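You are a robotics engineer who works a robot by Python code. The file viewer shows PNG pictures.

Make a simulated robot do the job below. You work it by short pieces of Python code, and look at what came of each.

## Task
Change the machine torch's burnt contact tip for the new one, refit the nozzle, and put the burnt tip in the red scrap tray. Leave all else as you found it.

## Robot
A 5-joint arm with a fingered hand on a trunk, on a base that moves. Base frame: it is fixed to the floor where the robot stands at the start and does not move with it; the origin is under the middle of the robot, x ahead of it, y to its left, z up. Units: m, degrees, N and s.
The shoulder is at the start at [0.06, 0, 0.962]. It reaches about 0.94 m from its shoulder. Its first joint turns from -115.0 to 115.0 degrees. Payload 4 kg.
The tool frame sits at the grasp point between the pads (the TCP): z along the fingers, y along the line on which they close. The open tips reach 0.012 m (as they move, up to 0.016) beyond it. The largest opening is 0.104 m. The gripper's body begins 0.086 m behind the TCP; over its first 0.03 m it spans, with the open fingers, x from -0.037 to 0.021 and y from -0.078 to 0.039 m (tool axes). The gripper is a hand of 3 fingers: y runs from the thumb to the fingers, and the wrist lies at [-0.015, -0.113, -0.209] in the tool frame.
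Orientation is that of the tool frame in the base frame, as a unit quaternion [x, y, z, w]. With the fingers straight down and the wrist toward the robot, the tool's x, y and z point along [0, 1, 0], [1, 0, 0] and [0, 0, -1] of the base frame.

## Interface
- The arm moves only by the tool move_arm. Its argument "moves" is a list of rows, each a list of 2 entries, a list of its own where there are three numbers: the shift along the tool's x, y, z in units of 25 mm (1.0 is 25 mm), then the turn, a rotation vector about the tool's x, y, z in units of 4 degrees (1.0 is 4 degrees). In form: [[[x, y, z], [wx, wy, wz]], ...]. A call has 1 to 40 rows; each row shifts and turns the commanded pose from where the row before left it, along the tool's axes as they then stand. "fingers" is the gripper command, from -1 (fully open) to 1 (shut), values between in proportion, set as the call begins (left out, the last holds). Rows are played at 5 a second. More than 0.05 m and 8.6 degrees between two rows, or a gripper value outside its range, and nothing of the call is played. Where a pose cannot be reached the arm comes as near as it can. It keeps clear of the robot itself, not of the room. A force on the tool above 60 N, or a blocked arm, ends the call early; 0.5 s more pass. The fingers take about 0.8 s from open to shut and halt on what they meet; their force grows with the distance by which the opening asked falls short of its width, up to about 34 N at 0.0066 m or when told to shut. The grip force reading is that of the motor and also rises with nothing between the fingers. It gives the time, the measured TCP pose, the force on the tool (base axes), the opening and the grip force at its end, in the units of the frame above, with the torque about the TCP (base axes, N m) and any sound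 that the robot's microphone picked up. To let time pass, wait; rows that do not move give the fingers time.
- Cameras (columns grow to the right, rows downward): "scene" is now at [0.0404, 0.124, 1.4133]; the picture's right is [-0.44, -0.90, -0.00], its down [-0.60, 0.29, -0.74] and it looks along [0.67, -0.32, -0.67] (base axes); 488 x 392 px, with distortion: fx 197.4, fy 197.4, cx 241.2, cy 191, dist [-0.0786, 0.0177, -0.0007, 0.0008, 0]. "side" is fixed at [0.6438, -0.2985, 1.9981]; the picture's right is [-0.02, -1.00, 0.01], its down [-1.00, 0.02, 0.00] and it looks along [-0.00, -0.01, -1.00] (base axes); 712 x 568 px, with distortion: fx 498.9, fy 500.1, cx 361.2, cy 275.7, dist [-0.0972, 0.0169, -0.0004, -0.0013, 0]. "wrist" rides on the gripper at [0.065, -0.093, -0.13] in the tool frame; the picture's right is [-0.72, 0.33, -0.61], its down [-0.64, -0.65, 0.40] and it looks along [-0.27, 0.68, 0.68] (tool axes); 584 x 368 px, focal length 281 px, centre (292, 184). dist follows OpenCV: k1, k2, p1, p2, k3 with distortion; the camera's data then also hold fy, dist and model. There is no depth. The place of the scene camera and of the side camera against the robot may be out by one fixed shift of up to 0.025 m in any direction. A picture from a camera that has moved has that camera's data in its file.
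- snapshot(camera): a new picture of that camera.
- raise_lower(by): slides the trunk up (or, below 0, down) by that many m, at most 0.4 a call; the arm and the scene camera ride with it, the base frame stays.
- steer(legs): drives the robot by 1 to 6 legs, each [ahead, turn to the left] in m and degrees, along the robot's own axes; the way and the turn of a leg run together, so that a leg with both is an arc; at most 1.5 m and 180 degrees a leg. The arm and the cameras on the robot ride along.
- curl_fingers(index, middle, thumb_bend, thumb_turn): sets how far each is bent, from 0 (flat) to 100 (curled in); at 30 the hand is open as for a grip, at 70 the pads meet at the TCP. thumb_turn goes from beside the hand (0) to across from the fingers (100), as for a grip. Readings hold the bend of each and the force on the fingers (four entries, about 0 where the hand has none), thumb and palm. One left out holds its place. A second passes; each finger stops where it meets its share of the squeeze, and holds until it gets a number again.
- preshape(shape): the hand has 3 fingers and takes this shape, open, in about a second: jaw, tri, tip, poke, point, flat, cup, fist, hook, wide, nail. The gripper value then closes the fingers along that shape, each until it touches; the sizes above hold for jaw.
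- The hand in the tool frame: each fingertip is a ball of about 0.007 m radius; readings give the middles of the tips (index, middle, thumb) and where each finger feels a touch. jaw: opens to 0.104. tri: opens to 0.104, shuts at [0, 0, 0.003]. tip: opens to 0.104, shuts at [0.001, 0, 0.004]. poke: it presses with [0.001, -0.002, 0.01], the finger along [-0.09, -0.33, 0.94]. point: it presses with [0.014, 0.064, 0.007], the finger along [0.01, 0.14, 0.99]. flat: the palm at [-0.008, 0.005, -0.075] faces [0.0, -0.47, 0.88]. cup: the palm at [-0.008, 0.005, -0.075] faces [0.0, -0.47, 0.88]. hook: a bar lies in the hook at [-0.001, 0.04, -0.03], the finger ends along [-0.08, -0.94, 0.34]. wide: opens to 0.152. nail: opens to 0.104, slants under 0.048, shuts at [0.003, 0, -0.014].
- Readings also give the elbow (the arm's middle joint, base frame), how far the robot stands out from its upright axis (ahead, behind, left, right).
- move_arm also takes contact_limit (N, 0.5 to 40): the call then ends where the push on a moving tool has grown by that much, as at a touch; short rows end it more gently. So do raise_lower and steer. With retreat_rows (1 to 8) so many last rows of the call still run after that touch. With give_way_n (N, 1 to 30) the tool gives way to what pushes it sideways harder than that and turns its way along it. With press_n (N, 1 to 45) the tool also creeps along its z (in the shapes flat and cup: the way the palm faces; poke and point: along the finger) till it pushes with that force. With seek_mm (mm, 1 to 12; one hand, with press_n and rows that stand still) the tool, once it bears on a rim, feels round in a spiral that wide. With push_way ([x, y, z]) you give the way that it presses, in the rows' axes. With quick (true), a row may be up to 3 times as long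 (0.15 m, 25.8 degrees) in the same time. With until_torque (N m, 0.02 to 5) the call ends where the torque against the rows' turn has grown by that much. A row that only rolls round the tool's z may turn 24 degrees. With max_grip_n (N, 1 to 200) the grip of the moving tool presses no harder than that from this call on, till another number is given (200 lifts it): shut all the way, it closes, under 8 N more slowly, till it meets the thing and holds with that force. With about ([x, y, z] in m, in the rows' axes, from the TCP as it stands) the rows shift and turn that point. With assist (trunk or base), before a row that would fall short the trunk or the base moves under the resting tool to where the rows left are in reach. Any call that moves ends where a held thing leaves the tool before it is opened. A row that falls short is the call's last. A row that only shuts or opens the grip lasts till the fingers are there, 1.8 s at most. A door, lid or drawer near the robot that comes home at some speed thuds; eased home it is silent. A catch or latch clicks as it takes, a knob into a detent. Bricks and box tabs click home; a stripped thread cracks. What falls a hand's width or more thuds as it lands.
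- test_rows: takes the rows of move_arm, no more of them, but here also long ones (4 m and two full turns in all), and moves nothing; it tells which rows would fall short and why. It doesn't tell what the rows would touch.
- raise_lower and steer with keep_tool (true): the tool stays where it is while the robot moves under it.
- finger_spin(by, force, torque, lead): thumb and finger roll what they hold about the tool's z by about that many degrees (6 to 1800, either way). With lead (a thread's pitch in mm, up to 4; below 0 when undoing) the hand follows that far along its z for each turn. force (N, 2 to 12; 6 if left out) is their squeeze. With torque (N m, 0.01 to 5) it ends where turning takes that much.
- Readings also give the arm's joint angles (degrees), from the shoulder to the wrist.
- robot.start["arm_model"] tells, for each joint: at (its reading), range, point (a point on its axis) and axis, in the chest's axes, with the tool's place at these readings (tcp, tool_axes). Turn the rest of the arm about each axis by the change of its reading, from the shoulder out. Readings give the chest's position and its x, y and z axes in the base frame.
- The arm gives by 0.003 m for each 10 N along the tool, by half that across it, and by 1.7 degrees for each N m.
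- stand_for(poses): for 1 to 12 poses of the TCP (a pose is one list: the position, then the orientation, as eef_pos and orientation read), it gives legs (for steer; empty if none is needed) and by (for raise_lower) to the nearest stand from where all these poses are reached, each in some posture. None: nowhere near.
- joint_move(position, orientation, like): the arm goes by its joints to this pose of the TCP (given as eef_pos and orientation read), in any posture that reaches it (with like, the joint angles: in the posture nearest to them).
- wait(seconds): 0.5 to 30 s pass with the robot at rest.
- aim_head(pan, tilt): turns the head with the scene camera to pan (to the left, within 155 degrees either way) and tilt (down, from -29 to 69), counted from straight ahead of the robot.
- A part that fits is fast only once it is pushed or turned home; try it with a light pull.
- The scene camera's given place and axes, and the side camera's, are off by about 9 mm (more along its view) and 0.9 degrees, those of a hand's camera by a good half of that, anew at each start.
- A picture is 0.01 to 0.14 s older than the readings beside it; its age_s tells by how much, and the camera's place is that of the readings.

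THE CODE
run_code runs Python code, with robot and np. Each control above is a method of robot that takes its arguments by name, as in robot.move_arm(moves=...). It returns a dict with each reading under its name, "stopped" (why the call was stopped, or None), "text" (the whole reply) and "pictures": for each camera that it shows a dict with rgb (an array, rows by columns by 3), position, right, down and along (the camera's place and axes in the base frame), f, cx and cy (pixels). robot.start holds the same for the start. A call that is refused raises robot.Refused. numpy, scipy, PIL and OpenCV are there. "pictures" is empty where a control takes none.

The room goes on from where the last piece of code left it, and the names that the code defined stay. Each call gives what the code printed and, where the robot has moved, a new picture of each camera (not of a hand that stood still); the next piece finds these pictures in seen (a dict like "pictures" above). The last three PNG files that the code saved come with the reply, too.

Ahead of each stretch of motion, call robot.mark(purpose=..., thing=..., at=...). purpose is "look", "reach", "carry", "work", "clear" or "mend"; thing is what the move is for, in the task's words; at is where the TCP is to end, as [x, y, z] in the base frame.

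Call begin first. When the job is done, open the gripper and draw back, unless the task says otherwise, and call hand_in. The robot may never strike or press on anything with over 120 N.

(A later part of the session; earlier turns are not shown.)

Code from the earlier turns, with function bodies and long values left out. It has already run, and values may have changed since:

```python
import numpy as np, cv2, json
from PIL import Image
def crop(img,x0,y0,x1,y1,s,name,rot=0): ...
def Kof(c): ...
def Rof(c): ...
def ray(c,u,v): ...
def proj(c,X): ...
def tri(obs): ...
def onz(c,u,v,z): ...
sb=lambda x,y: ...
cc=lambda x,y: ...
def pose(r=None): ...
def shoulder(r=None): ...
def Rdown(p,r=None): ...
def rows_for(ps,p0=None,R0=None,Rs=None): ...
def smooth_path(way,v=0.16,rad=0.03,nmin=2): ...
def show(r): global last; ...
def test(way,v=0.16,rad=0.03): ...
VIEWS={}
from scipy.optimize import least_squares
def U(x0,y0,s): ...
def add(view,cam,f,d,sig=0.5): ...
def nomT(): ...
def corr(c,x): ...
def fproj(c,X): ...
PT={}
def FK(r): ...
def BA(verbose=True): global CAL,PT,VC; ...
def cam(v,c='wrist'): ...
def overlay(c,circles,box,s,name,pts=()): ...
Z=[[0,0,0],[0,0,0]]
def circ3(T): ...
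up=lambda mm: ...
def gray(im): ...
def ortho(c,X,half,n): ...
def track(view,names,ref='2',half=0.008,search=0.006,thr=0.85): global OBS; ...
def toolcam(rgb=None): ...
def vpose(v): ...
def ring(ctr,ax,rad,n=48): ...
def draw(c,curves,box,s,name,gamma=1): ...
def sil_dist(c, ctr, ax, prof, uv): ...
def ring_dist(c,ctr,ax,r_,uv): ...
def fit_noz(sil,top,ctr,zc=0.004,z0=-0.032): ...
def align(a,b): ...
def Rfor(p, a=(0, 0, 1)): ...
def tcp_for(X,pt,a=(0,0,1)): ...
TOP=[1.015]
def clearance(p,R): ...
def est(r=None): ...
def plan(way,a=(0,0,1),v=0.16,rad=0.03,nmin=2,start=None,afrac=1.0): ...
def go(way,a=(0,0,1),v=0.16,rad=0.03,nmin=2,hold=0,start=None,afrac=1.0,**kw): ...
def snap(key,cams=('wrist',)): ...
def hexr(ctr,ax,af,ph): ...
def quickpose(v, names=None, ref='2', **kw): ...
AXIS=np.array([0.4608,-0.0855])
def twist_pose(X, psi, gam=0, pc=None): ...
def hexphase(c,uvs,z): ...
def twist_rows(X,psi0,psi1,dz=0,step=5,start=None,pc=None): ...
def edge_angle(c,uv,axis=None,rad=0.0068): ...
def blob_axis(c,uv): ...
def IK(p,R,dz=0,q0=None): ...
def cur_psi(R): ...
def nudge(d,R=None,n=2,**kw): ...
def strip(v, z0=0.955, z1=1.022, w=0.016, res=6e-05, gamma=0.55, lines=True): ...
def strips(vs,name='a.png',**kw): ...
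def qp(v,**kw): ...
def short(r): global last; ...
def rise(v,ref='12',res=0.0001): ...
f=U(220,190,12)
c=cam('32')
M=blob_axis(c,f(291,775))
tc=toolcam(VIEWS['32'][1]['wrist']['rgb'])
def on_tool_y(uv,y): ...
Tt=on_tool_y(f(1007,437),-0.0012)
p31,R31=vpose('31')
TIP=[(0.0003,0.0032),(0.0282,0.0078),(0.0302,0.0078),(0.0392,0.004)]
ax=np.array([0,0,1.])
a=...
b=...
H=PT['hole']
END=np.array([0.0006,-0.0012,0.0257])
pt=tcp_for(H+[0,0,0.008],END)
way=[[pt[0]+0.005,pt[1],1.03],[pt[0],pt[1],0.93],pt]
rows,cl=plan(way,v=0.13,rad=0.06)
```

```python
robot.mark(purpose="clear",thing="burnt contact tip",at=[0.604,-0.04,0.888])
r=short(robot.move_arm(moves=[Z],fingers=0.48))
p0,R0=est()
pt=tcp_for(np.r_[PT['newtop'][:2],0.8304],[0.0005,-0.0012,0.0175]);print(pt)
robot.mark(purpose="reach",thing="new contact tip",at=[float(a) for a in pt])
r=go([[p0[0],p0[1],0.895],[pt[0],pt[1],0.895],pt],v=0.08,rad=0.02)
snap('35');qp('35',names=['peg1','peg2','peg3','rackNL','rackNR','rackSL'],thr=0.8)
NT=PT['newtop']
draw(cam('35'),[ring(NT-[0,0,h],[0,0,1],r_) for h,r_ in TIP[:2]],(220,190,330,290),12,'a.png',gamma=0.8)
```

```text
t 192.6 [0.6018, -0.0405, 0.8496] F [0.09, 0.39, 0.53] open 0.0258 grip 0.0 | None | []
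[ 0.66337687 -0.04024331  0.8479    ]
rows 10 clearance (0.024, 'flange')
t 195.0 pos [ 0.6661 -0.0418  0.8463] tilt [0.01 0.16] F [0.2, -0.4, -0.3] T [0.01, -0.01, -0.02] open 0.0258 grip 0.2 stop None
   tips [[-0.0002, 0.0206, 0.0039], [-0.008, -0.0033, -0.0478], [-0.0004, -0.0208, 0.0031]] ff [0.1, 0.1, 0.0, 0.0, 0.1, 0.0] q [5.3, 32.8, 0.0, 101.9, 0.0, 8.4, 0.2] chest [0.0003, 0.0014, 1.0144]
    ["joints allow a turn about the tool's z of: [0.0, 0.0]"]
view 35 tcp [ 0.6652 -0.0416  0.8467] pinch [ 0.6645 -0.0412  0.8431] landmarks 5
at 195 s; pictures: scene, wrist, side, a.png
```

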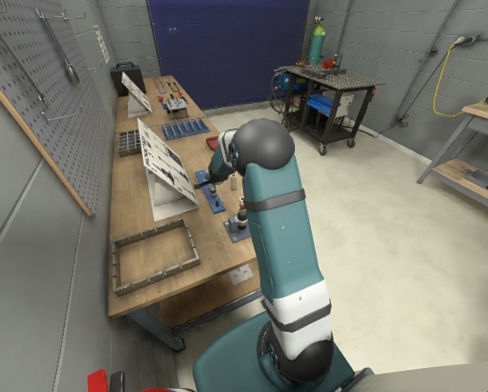

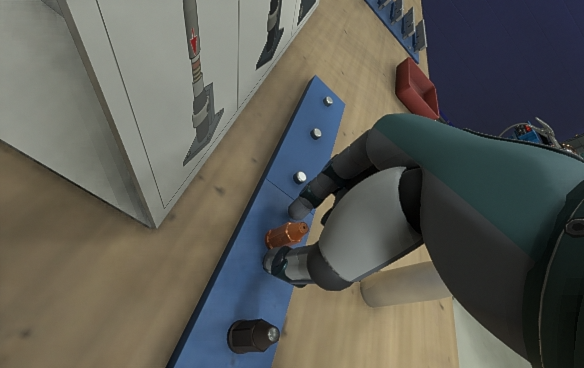

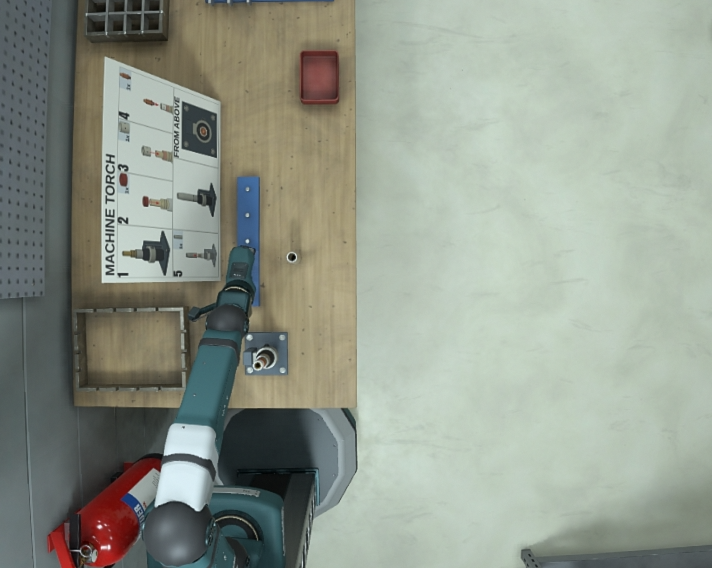

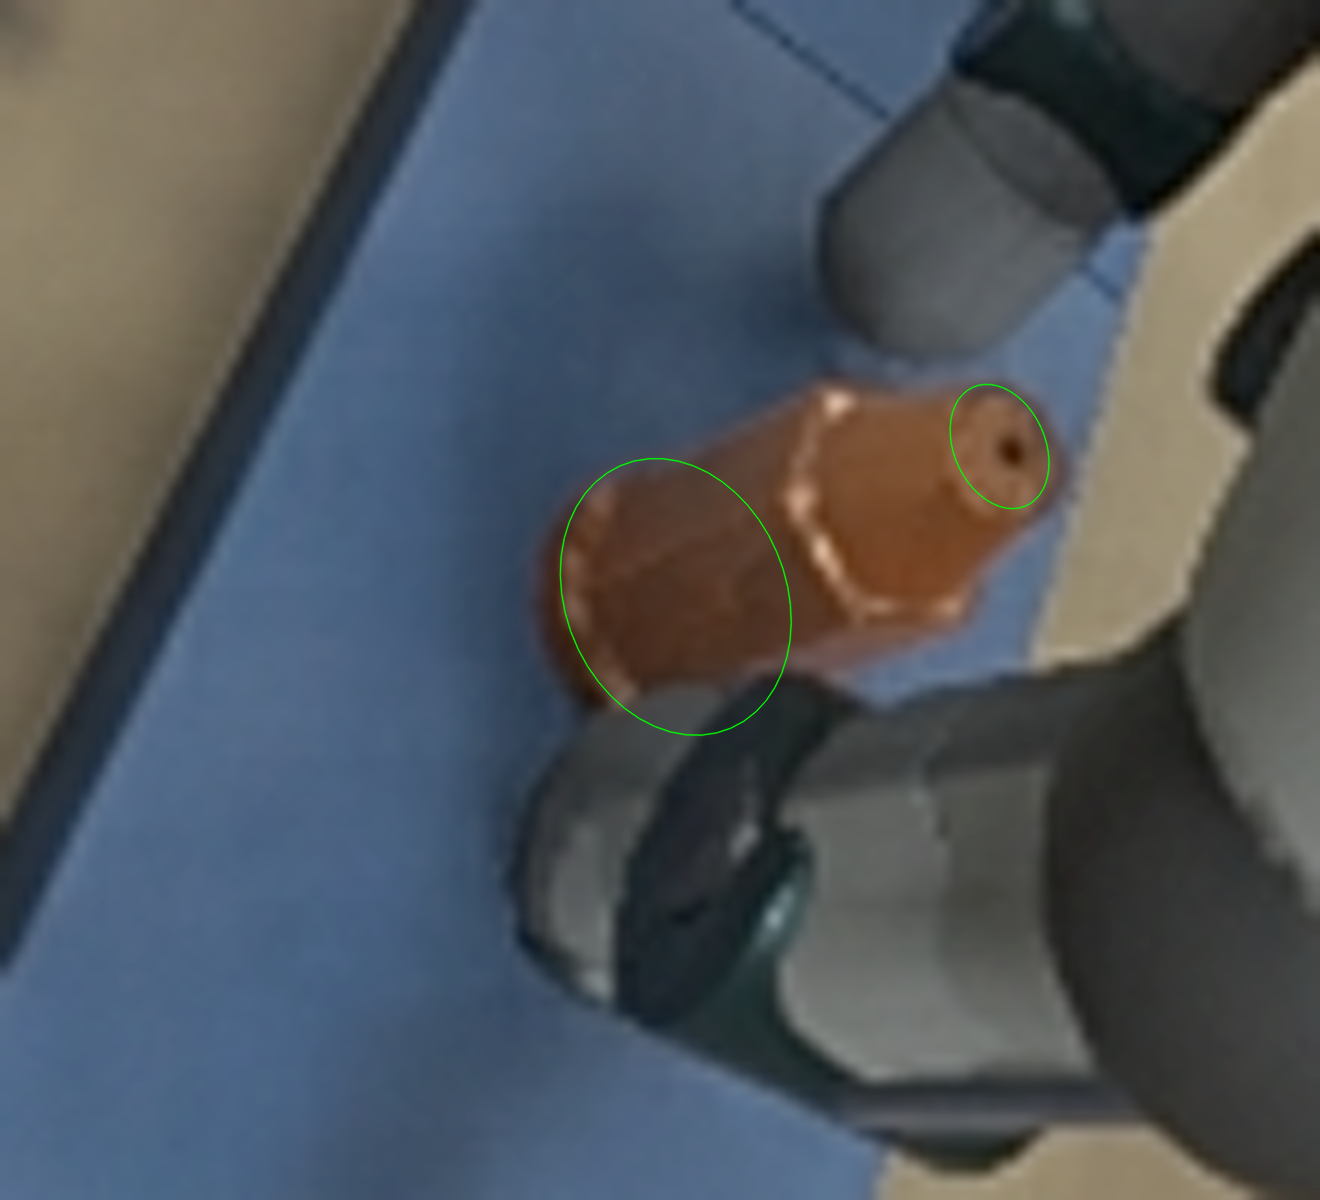

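```python
p,R=vpose('35');p=(2*p+est()[0])/3
d=pt-p;print(d)
r=nudge(d,n=1)
r=show(robot.move_arm(moves=[Z,Z],fingers=1,max_grip_n=7))
snap('36');qp('36',names=['peg1','peg2','peg3','rackNL','rackNR','rackSL'],thr=0.8)
draw(cam('36'),[ring(NT-[0,0,h],[0,0,1],r_) for h,r_ in TIP[:2]],(220,190,330,290),12,'a.png',gamma=0.8)
```

```text
[-0.00211646  0.00101425  0.00117138]
t 195.4 pos [ 0.6617 -0.0407  0.8483] tilt [-0.07  0.25] F [-0.2, -0.2, -0.1] T [0.01, -0.04, 0.01] open 0.0258 grip 0.1 stop None
   tips [[-0.0002, 0.0206, 0.0039], [-0.008, -0.0033, -0.0478], [-0.0004, -0.0208, 0.0031]] ff [0.0, 0.0, 0.0, 0.0, 0.0, 0.0] q [5.2, 32.4, 0.0, 102.5, 0.0, 8.2, 0.3] chest [0.0001, 0.0014, 1.0144]
    ["joints allow a turn about the tool's z of: [0.0, 0.0]"]
t 197.1 pos [ 0.6618 -0.0408  0.848 ] tilt [-0.07  0.25] F [-0.1, -0.8, 0.9] T [0.01, 0.03, -0.02] open 0.0127 grip 7.6 stop None
   tips [[0.0011, 0.0106, 0.0032], [-0.0084, -0.0038, -0.0548], [-0.0007, -0.0132, 0.0026]] ff [4.6, 0.1, 0.1, 0.0, 4.8, 0.0] q [5.2, 32.4, 0.0, 102.5, 0.0, 8.2, 0.3] chest [0.0003, 0.0014, 1.0144]
    ['mean force: [0.03, -0.07, 0.03]', 'touch: [[0.0026, 0.005, 0.003], -, [-0.0014, -0.0069, 0.0024]]', "joints allow a turn about the tool's z of: [0.0, 0.0]"]
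view 36 tcp [ 0.6623 -0.0399  0.8478] pinch [ 0.6616 -0.0395  0.8442] landmarks 5
at 197 s; pictures: scene, wrist, side, a.png
```

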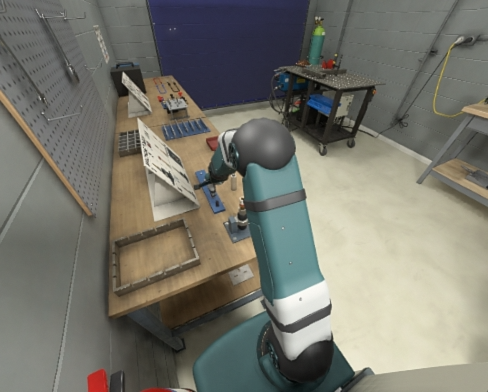

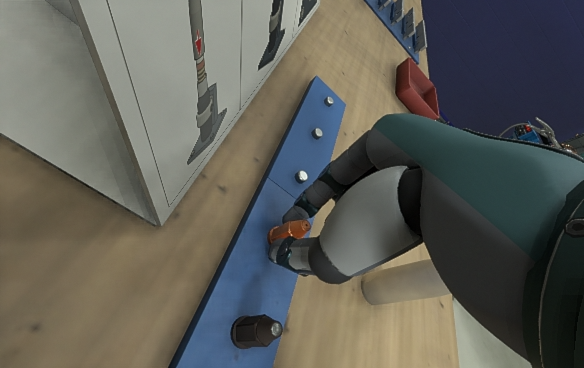

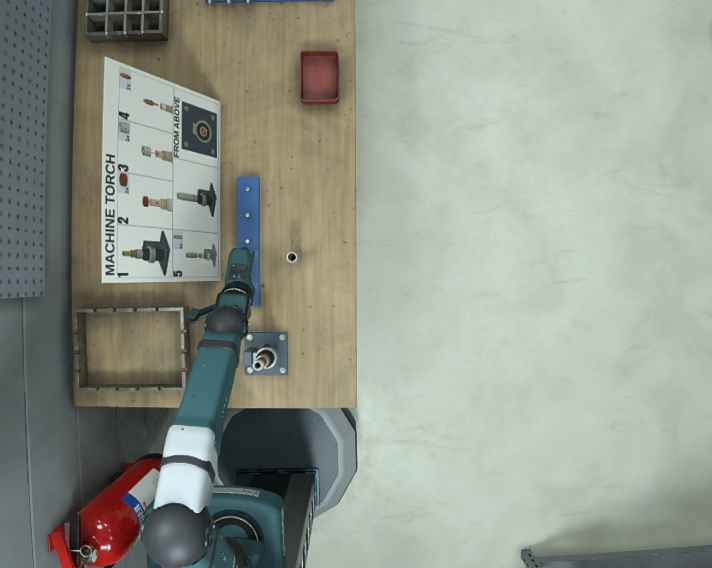

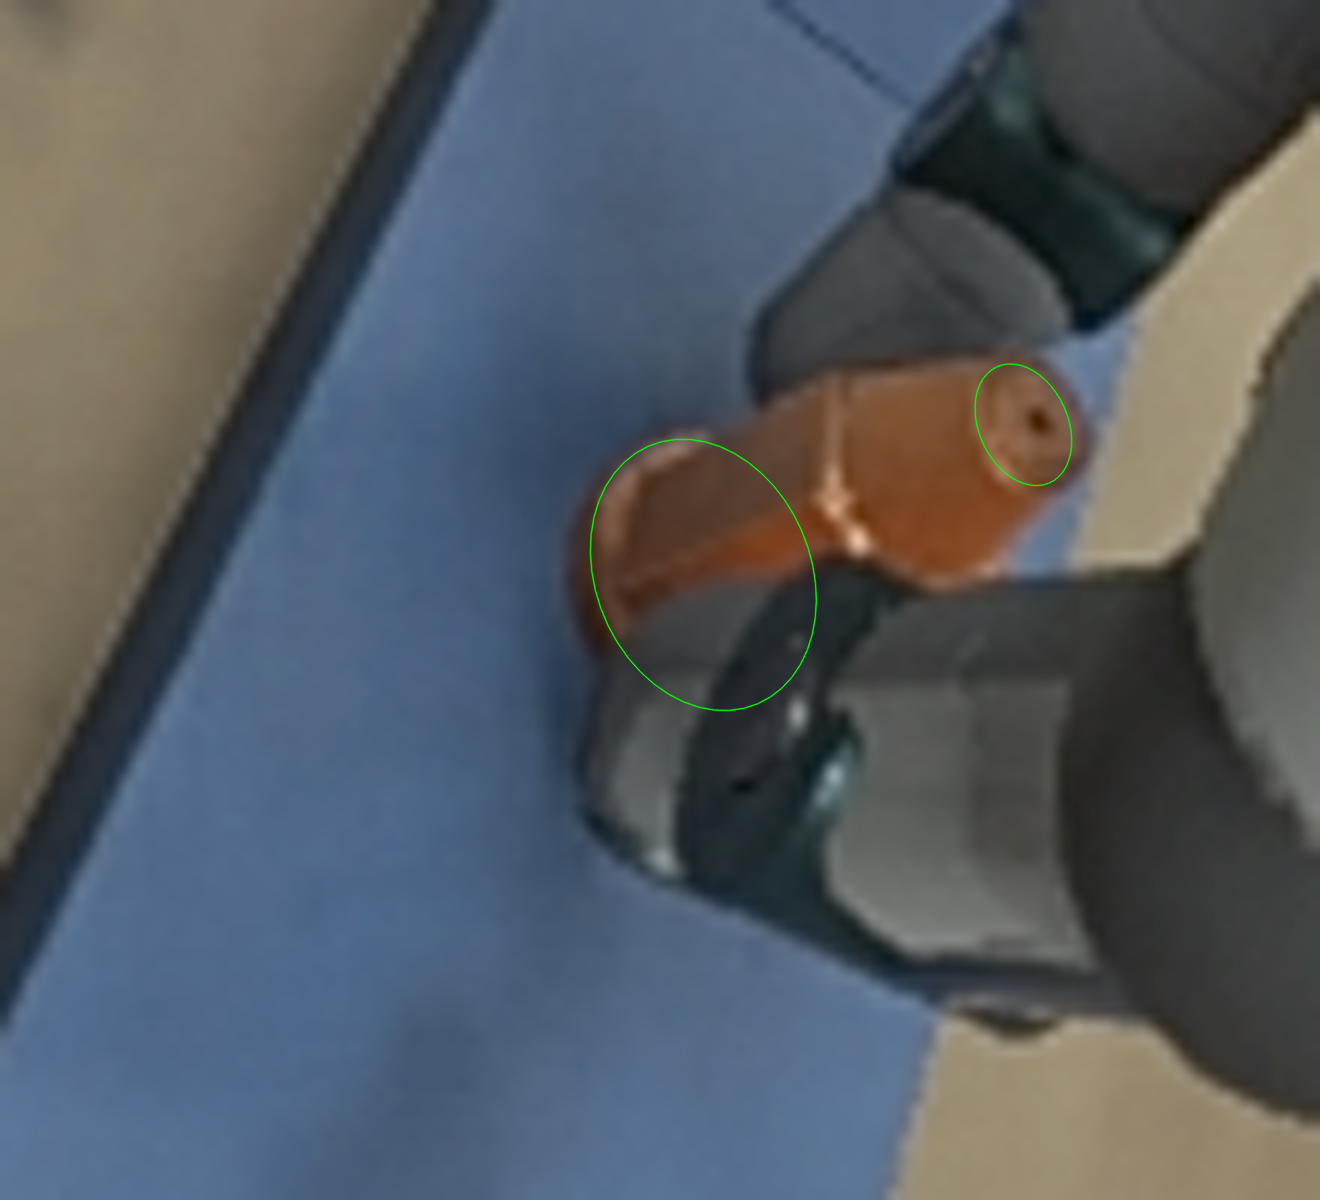

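```python
p,R=vpose('36');p=(2*p+est()[0])/3
SEAT=np.r_[AXIS,0.9805]
pt=tcp_for(SEAT+[0,0,0.010],[0.0003,-0.001,0.0255]);print(pt)
robot.mark(purpose="carry",thing="new contact tip",at=[float(pt[0]),float(pt[1]),1.004])
way=[[p[0],p[1],0.90],[p[0]-0.02,p[1]-0.005,1.045],[pt[0],pt[1],1.05],pt]
r=go(way,v=0.11,rad=0.04,start=(p,est()[1]))
snap('37');qp('37')
draw(cam('37'),[ring(SEAT,[0,0,1],0.0052)],(220,190,330,290),12,'a.png',gamma=0.8)
```

```text
[ 0.46169402 -0.0860392   1.016     ]
rows 20 clearance (0.07, 'wrist')
t 201.5 pos [ 0.4617 -0.084   1.0155] tilt [0.25 0.05] F [-0.3, 0.1, -0.5] T [0.0, 0.0, 0.02] open 0.0092 grip 7.0 stop None
   tips [[0.001, 0.0095, 0.0036], [-0.0081, -0.0032, -0.0576], [0.0004, -0.0139, 0.0036]] ff [5.4, 0.0, 0.0, 0.1, 5.4, 0.1] q [14.2, -12.5, 0.0, 129.8, 0.0, 25.4, 0.2] chest [0.0003, 0.0014, 1.0144]
    ['touch: [[0.0021, 0.0054, 0.0044], -, [-0.0003, -0.0083, 0.0031]]', "joints allow a turn about the tool's z of: [0.0, 0.0]"]
view 37 tcp [ 0.461  -0.0857  1.016 ] pinch [ 0.4603 -0.0853  1.0124] landmarks 14
at 202 s; pictures: scene, wrist, side, a.png
```

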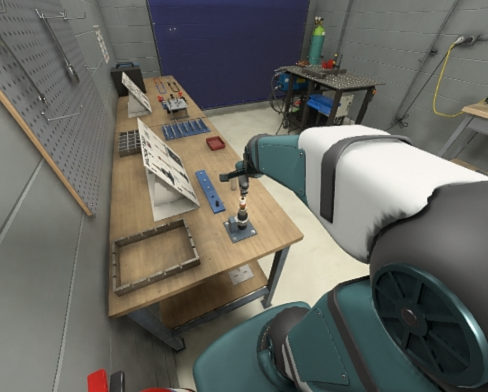

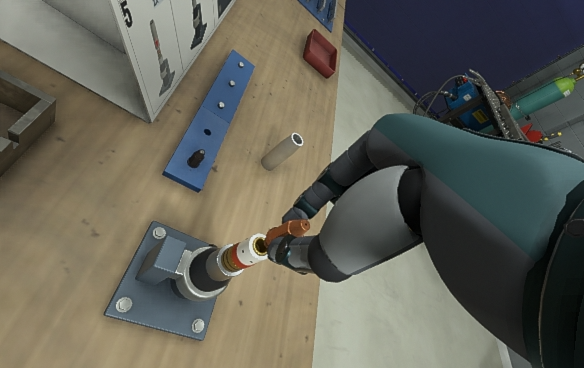

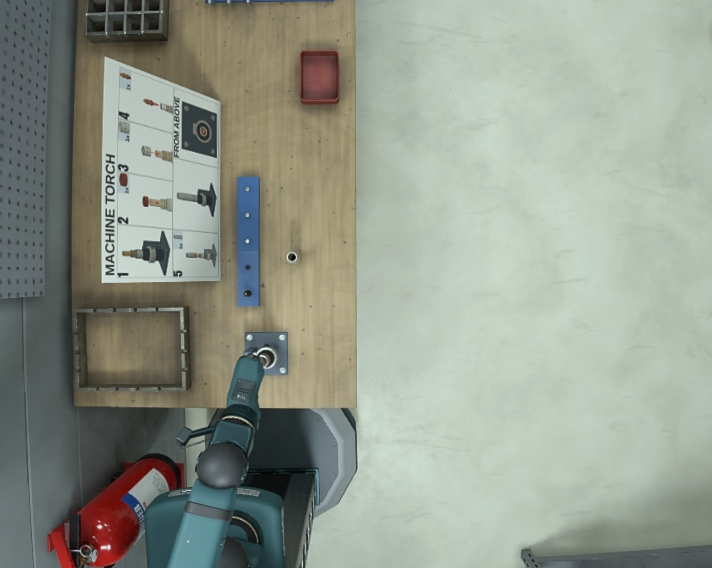

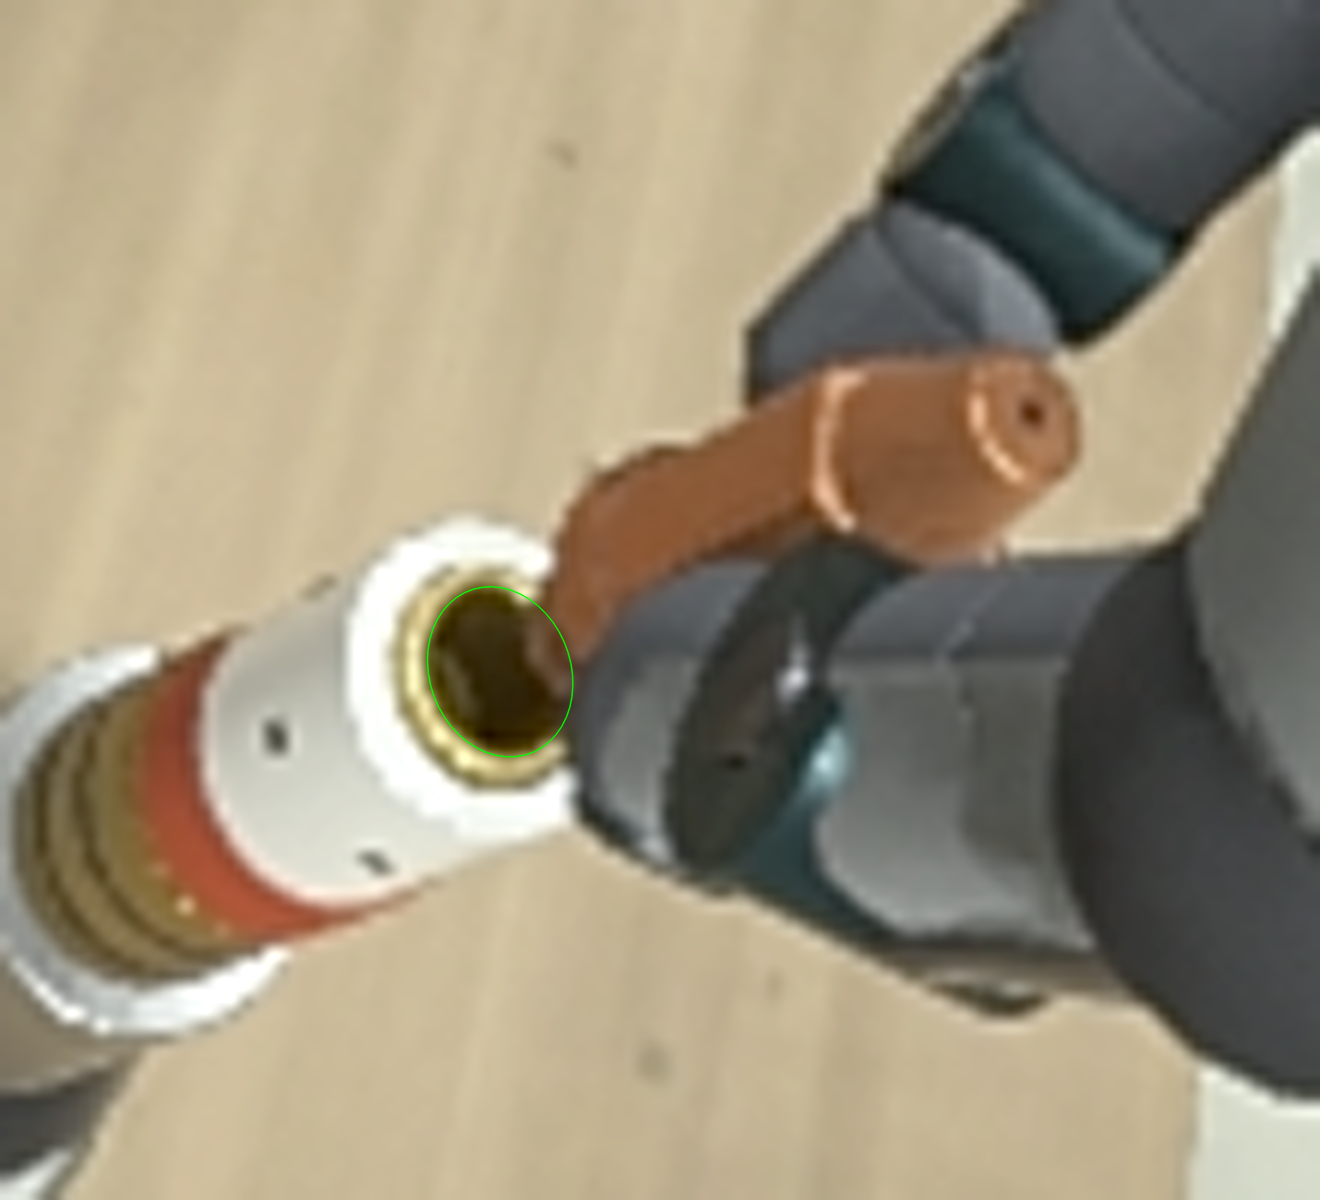

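```python
TIPN=[(0.0,0.0033),(0.0290,0.0078),(0.0310,0.0078),(0.0395,0.004)]
def fit_tip(top,fl,sp,ctr,zc=0.0036):
    c=toolcam()
    def res(x):
        ax=np.array([x[3],x[4],1]);ax/=np.linalg.norm(ax);T=x[:3];g=T+ax*(zc-T[2])/ax[2]
        return np.r_[(fproj(c,T)-top)/0.3,sil_dist(c,T,ax,TIPN[1:3],fl)/0.4,sil_dist(c,T,ax,[(0.032,0.004),TIPN[3]],sp)/0.4 if len(sp) else [],(g[:2]-ctr)/0.0006,x[3:]/0.08]
    s=least_squares(res,[ctr[0],ctr[1],-0.0135,0,0],x_scale=[.001]*3+[.02]*2,jac=lambda x:np.array([(res(x+d)-res(x-d))/(2*np.abs(d).sum()) for d in np.diag([1e-4]*3+[2e-3]*2)]).T)
    x=s.x;ax=np.array([x[3],x[4],1]);ax/=np.linalg.norm(ax)
    print('top',x[:3].round(4),'lean',np.degrees(x[3:]).round(1),'end',(x[:3]+ax*.0395).round(4),'cost',round(s.cost,1),'sd',np.sqrt(np.diag(np.linalg.inv(s.jac.T@s.jac))).round(4))
    return x[:3],ax
f=U(220,190,12)
Tt,axt=fit_tip(f(1031,413),[f(553,550),f(570,500),f(605,465),f(660,446)],[f(522,630),f(535,675),f(535,590)],np.array([0.0008,-0.0017]))
p,R=vpose('37');E=p+R@(Tt+axt*.0395);print('end in base',E.round(4),'off',((E-SEAT)*1000).round(1),'axis',np.degrees((R@axt)[:2]).round(1))
print('seat seen',onz(cam('37'),*f(499,668),0.9805).round(4))
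draw(toolcam(VIEWS['37'][1]['wrist']['rgb']),[ring(Tt+axt*h,axt,r_) for h,r_ in TIPN],(240,205,320,270),15,'a.png',gamma=0.8);
```

```text
top [ 0.0011 -0.0009 -0.0154] lean [ 0.2 -2. ] end [ 0.0013 -0.0023  0.0241] cost 1.0 sd [0.0004 0.0006 0.0007 0.008  0.0101]
end in base [ 0.4592 -0.0839  0.9919] off [-1.6  1.6 11.4] axis [-1.6  0.7]
seat seen [ 0.4609 -0.0853  0.9805]
at 202 s; pictures: a.png
```

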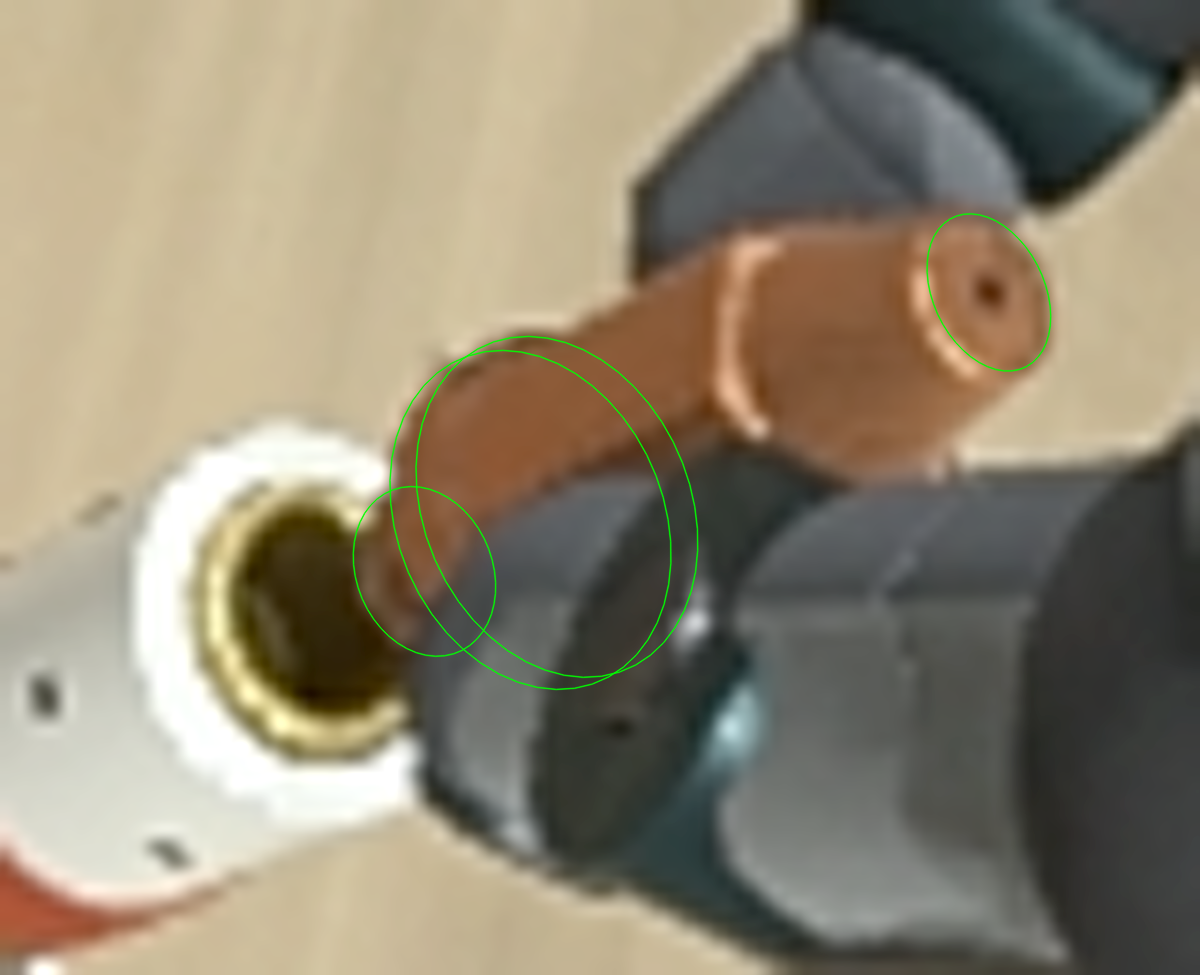

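```python
d=R.T@np.array([0.0009,-0.0007,0])
rows=[[[d[0]/0.05,d[1]/0.05,2.5/25],[0,0,0]]]*2+[up(-2)]*2+[up(-1)]*6
r=show(robot.move_arm(moves=rows,contact_limit=3))
snap('38');qp('38')
strips(['30','38'],z1=1.032,z0=0.965,gamma=0.8)
```

```text
t 204.0 pos [ 0.4632 -0.0857  1.0024] tilt [0.25 0.05] F [-0.1, -0.8, 1.8] T [0.03, 0.0, 0.01] open 0.0093 grip 6.8 stop None
   tips [[0.001, 0.0095, 0.0036], [-0.0081, -0.0032, -0.0576], [0.0004, -0.0139, 0.0036]] ff [6.2, 0.0, 0.0, 0.0, 5.7, 0.0] q [14.3, -11.3, 0.0, 131.1, 0.0, 22.9, 0.1] chest [0.0001, 0.0014, 1.0144]
    ['touch: [[0.0016, 0.0049, 0.0046], -, [-0.0006, -0.0087, 0.0031]]', "joints allow a turn about the tool's z of: [0.0, 0.0]"]
view 38 tcp [ 0.4617 -0.0867  1.0023] pinch [ 0.461  -0.0862  0.9987] landmarks 14
at 204 s; pictures: scene, wrist, side, a.png
```

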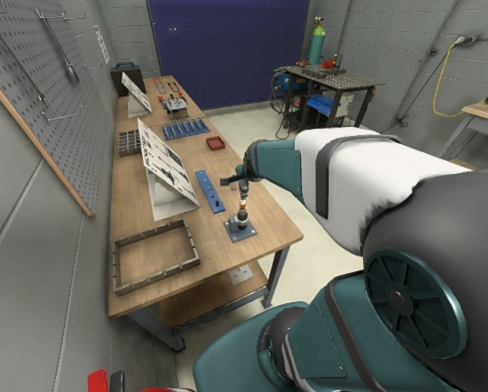

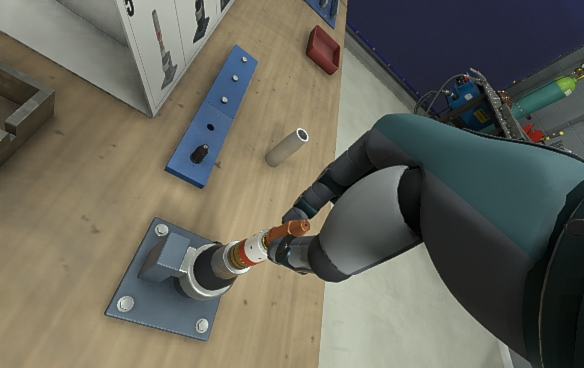

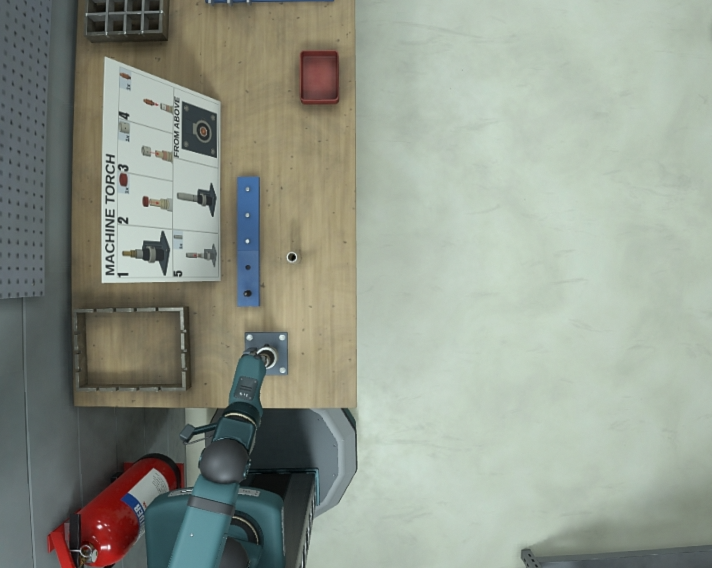

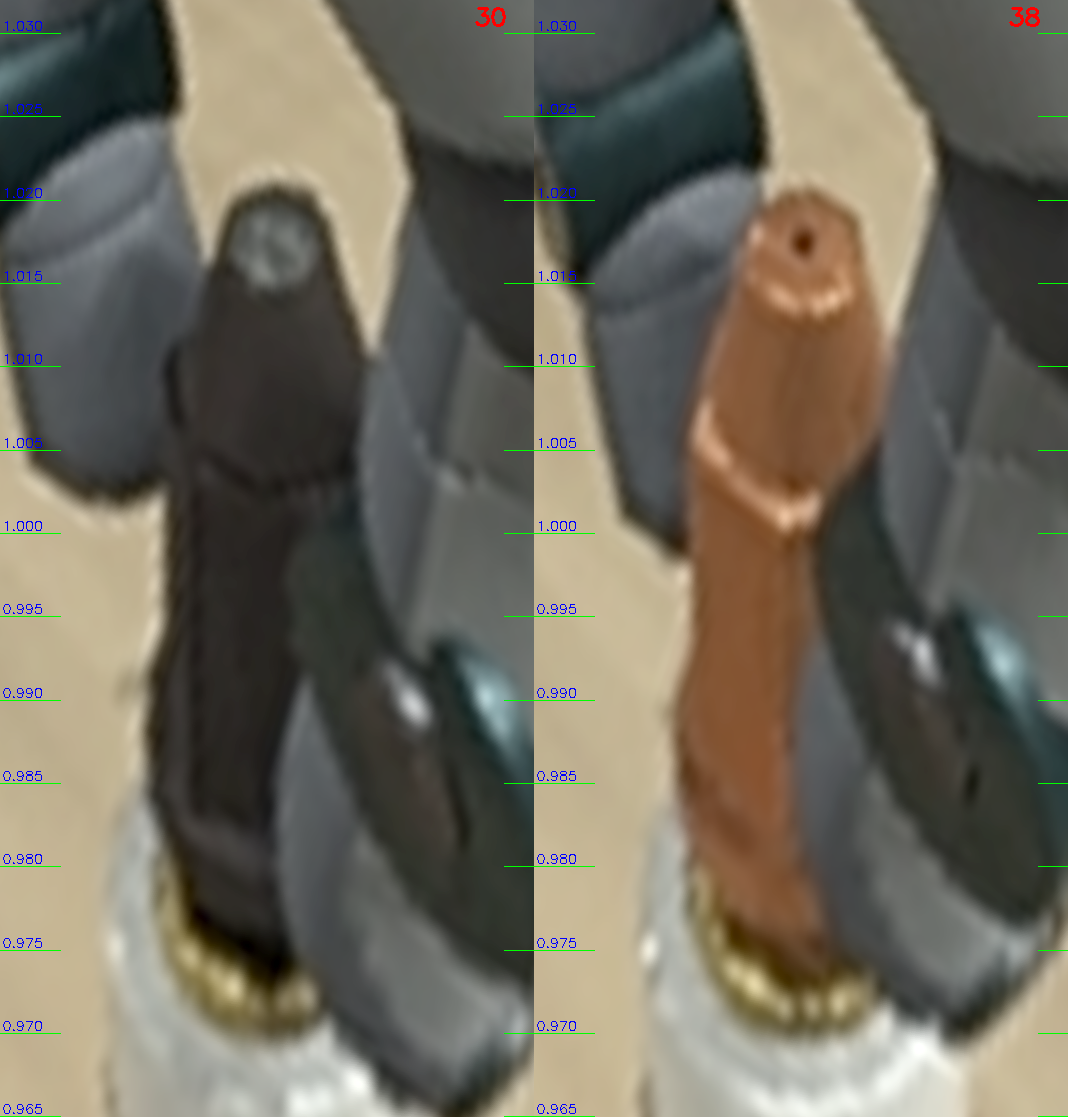

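```python
robot.mark(purpose="work",thing="new contact tip",at=[0.462,-0.086,0.997])
r=short(robot.finger_spin(by=140,force=6))
snap('39');qp('39')
strips(['30','38','39'],z1=1.027,z0=0.955,gamma=0.8)
```

```text
t 212.9 [0.4608, -0.0865, 1.0006] F [0.2, -0.1, 0.6] open 0.018 grip 0.0 | None | ['fingers rolled: 137.0', 'strokes: 4']
view 39 tcp [ 0.4616 -0.0865  1.0015] pinch [ 0.461  -0.086   0.9979] landmarks 14
at 213 s; pictures: scene, wrist, side, a.png
```

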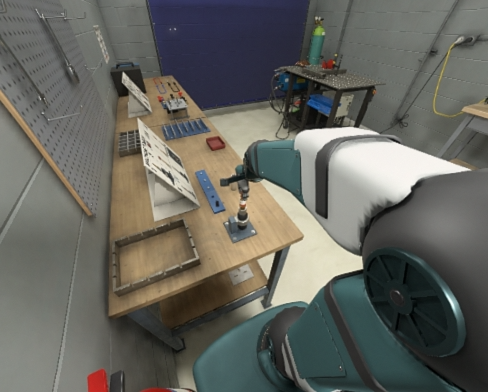

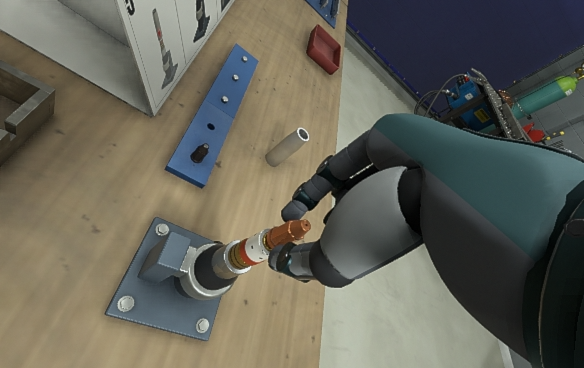

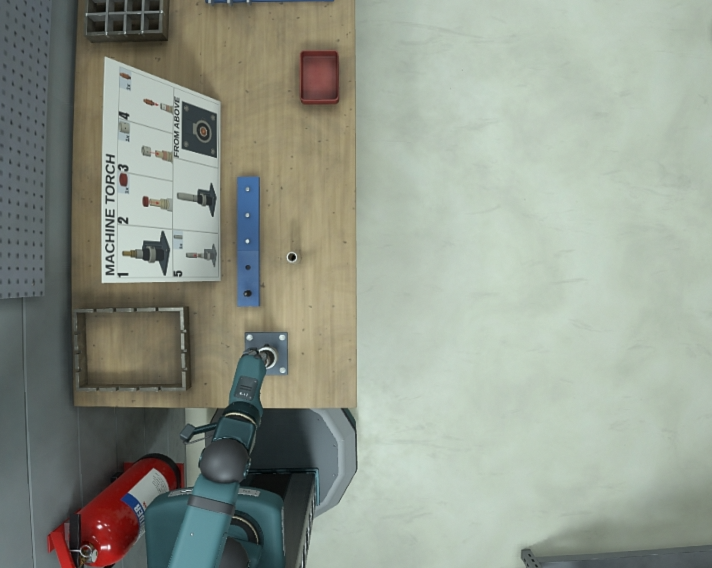

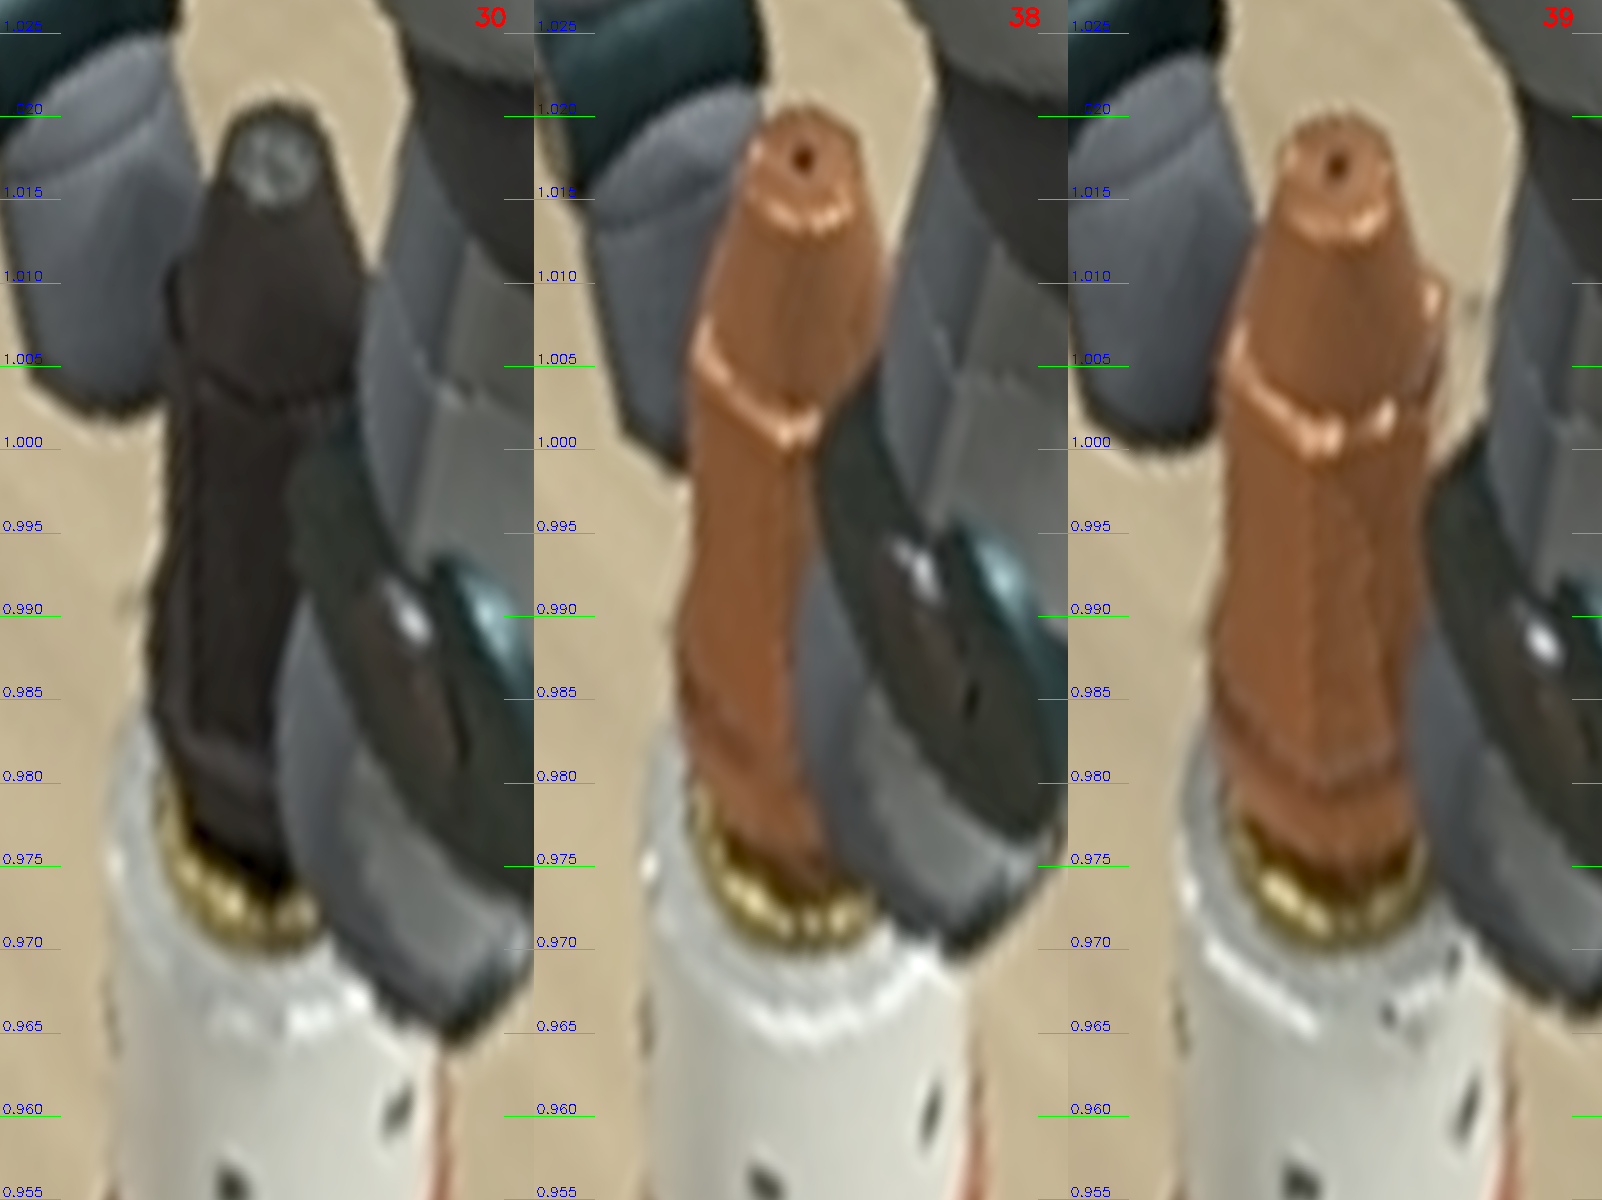

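```python
def sink(v,ref='39',res=0.0001):
    kw=dict(z0=0.925,z1=1.03,w=0.016,res=res,lines=False,gamma=0.8)
    A=strip(ref,**kw).astype(np.float32);B=strip(v,**kw).astype(np.float32)
    row=lambda z:int((1.03-z)/res);col=lambda a:int((a+0.016)/res)
    def m(z0,z1,a0,a1,dn,upp):
        T=A[row(z1):row(z0),col(a0):col(a1)];I=B[row(z1+upp):row(z0-dn),col(a0-0.002):col(a1+0.002)]
        r_=cv2.matchTemplate(I,T,cv2.TM_CCOEFF_NORMED);j,i=np.unravel_index(r_.argmax(),r_.shape)
        return round(float(upp-j*res)*1000,2),round(float(i*res-0.002)*1000,2),round(float(r_.max()),2)
    b=m(1.0135,1.0215,-0.0035,0.0035,0.011,0.003);n=m(0.93,0.96,-0.013,0.004,0.002,0.002)
    print(v,'height vs',ref,round(b[0]-n[0],2),'side',round(b[1]-n[1],2),b,n);return b[0]-n[0]
sink('38')
r=short(robot.finger_spin(by=380,force=6))
snap('40');qp('40');sink('40')
strips(['12','39','40'],z1=1.027,z0=0.955,gamma=0.8)
```

```text
38 height vs 39 0.6 side 0.0 (0.4, 0.1, 0.81) (-0.2, 0.1, 0.99)
t 235.6 [0.4608, -0.0865, 1.0006] F [-1.52, -0.23, 0.33] open 0.0128 grip 0.0 | None | ['fingers rolled: 385.0', 'strokes: 10']
view 40 tcp [ 0.4616 -0.0866  1.0015] pinch [ 0.4609 -0.0861  0.9979] landmarks 14
40 height vs 39 -2.1 side -0.1 (-2.1, -0.1, 0.89) (0.0, 0.0, 1.0)
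at 236 s; pictures: scene, wrist, side, a.png
```

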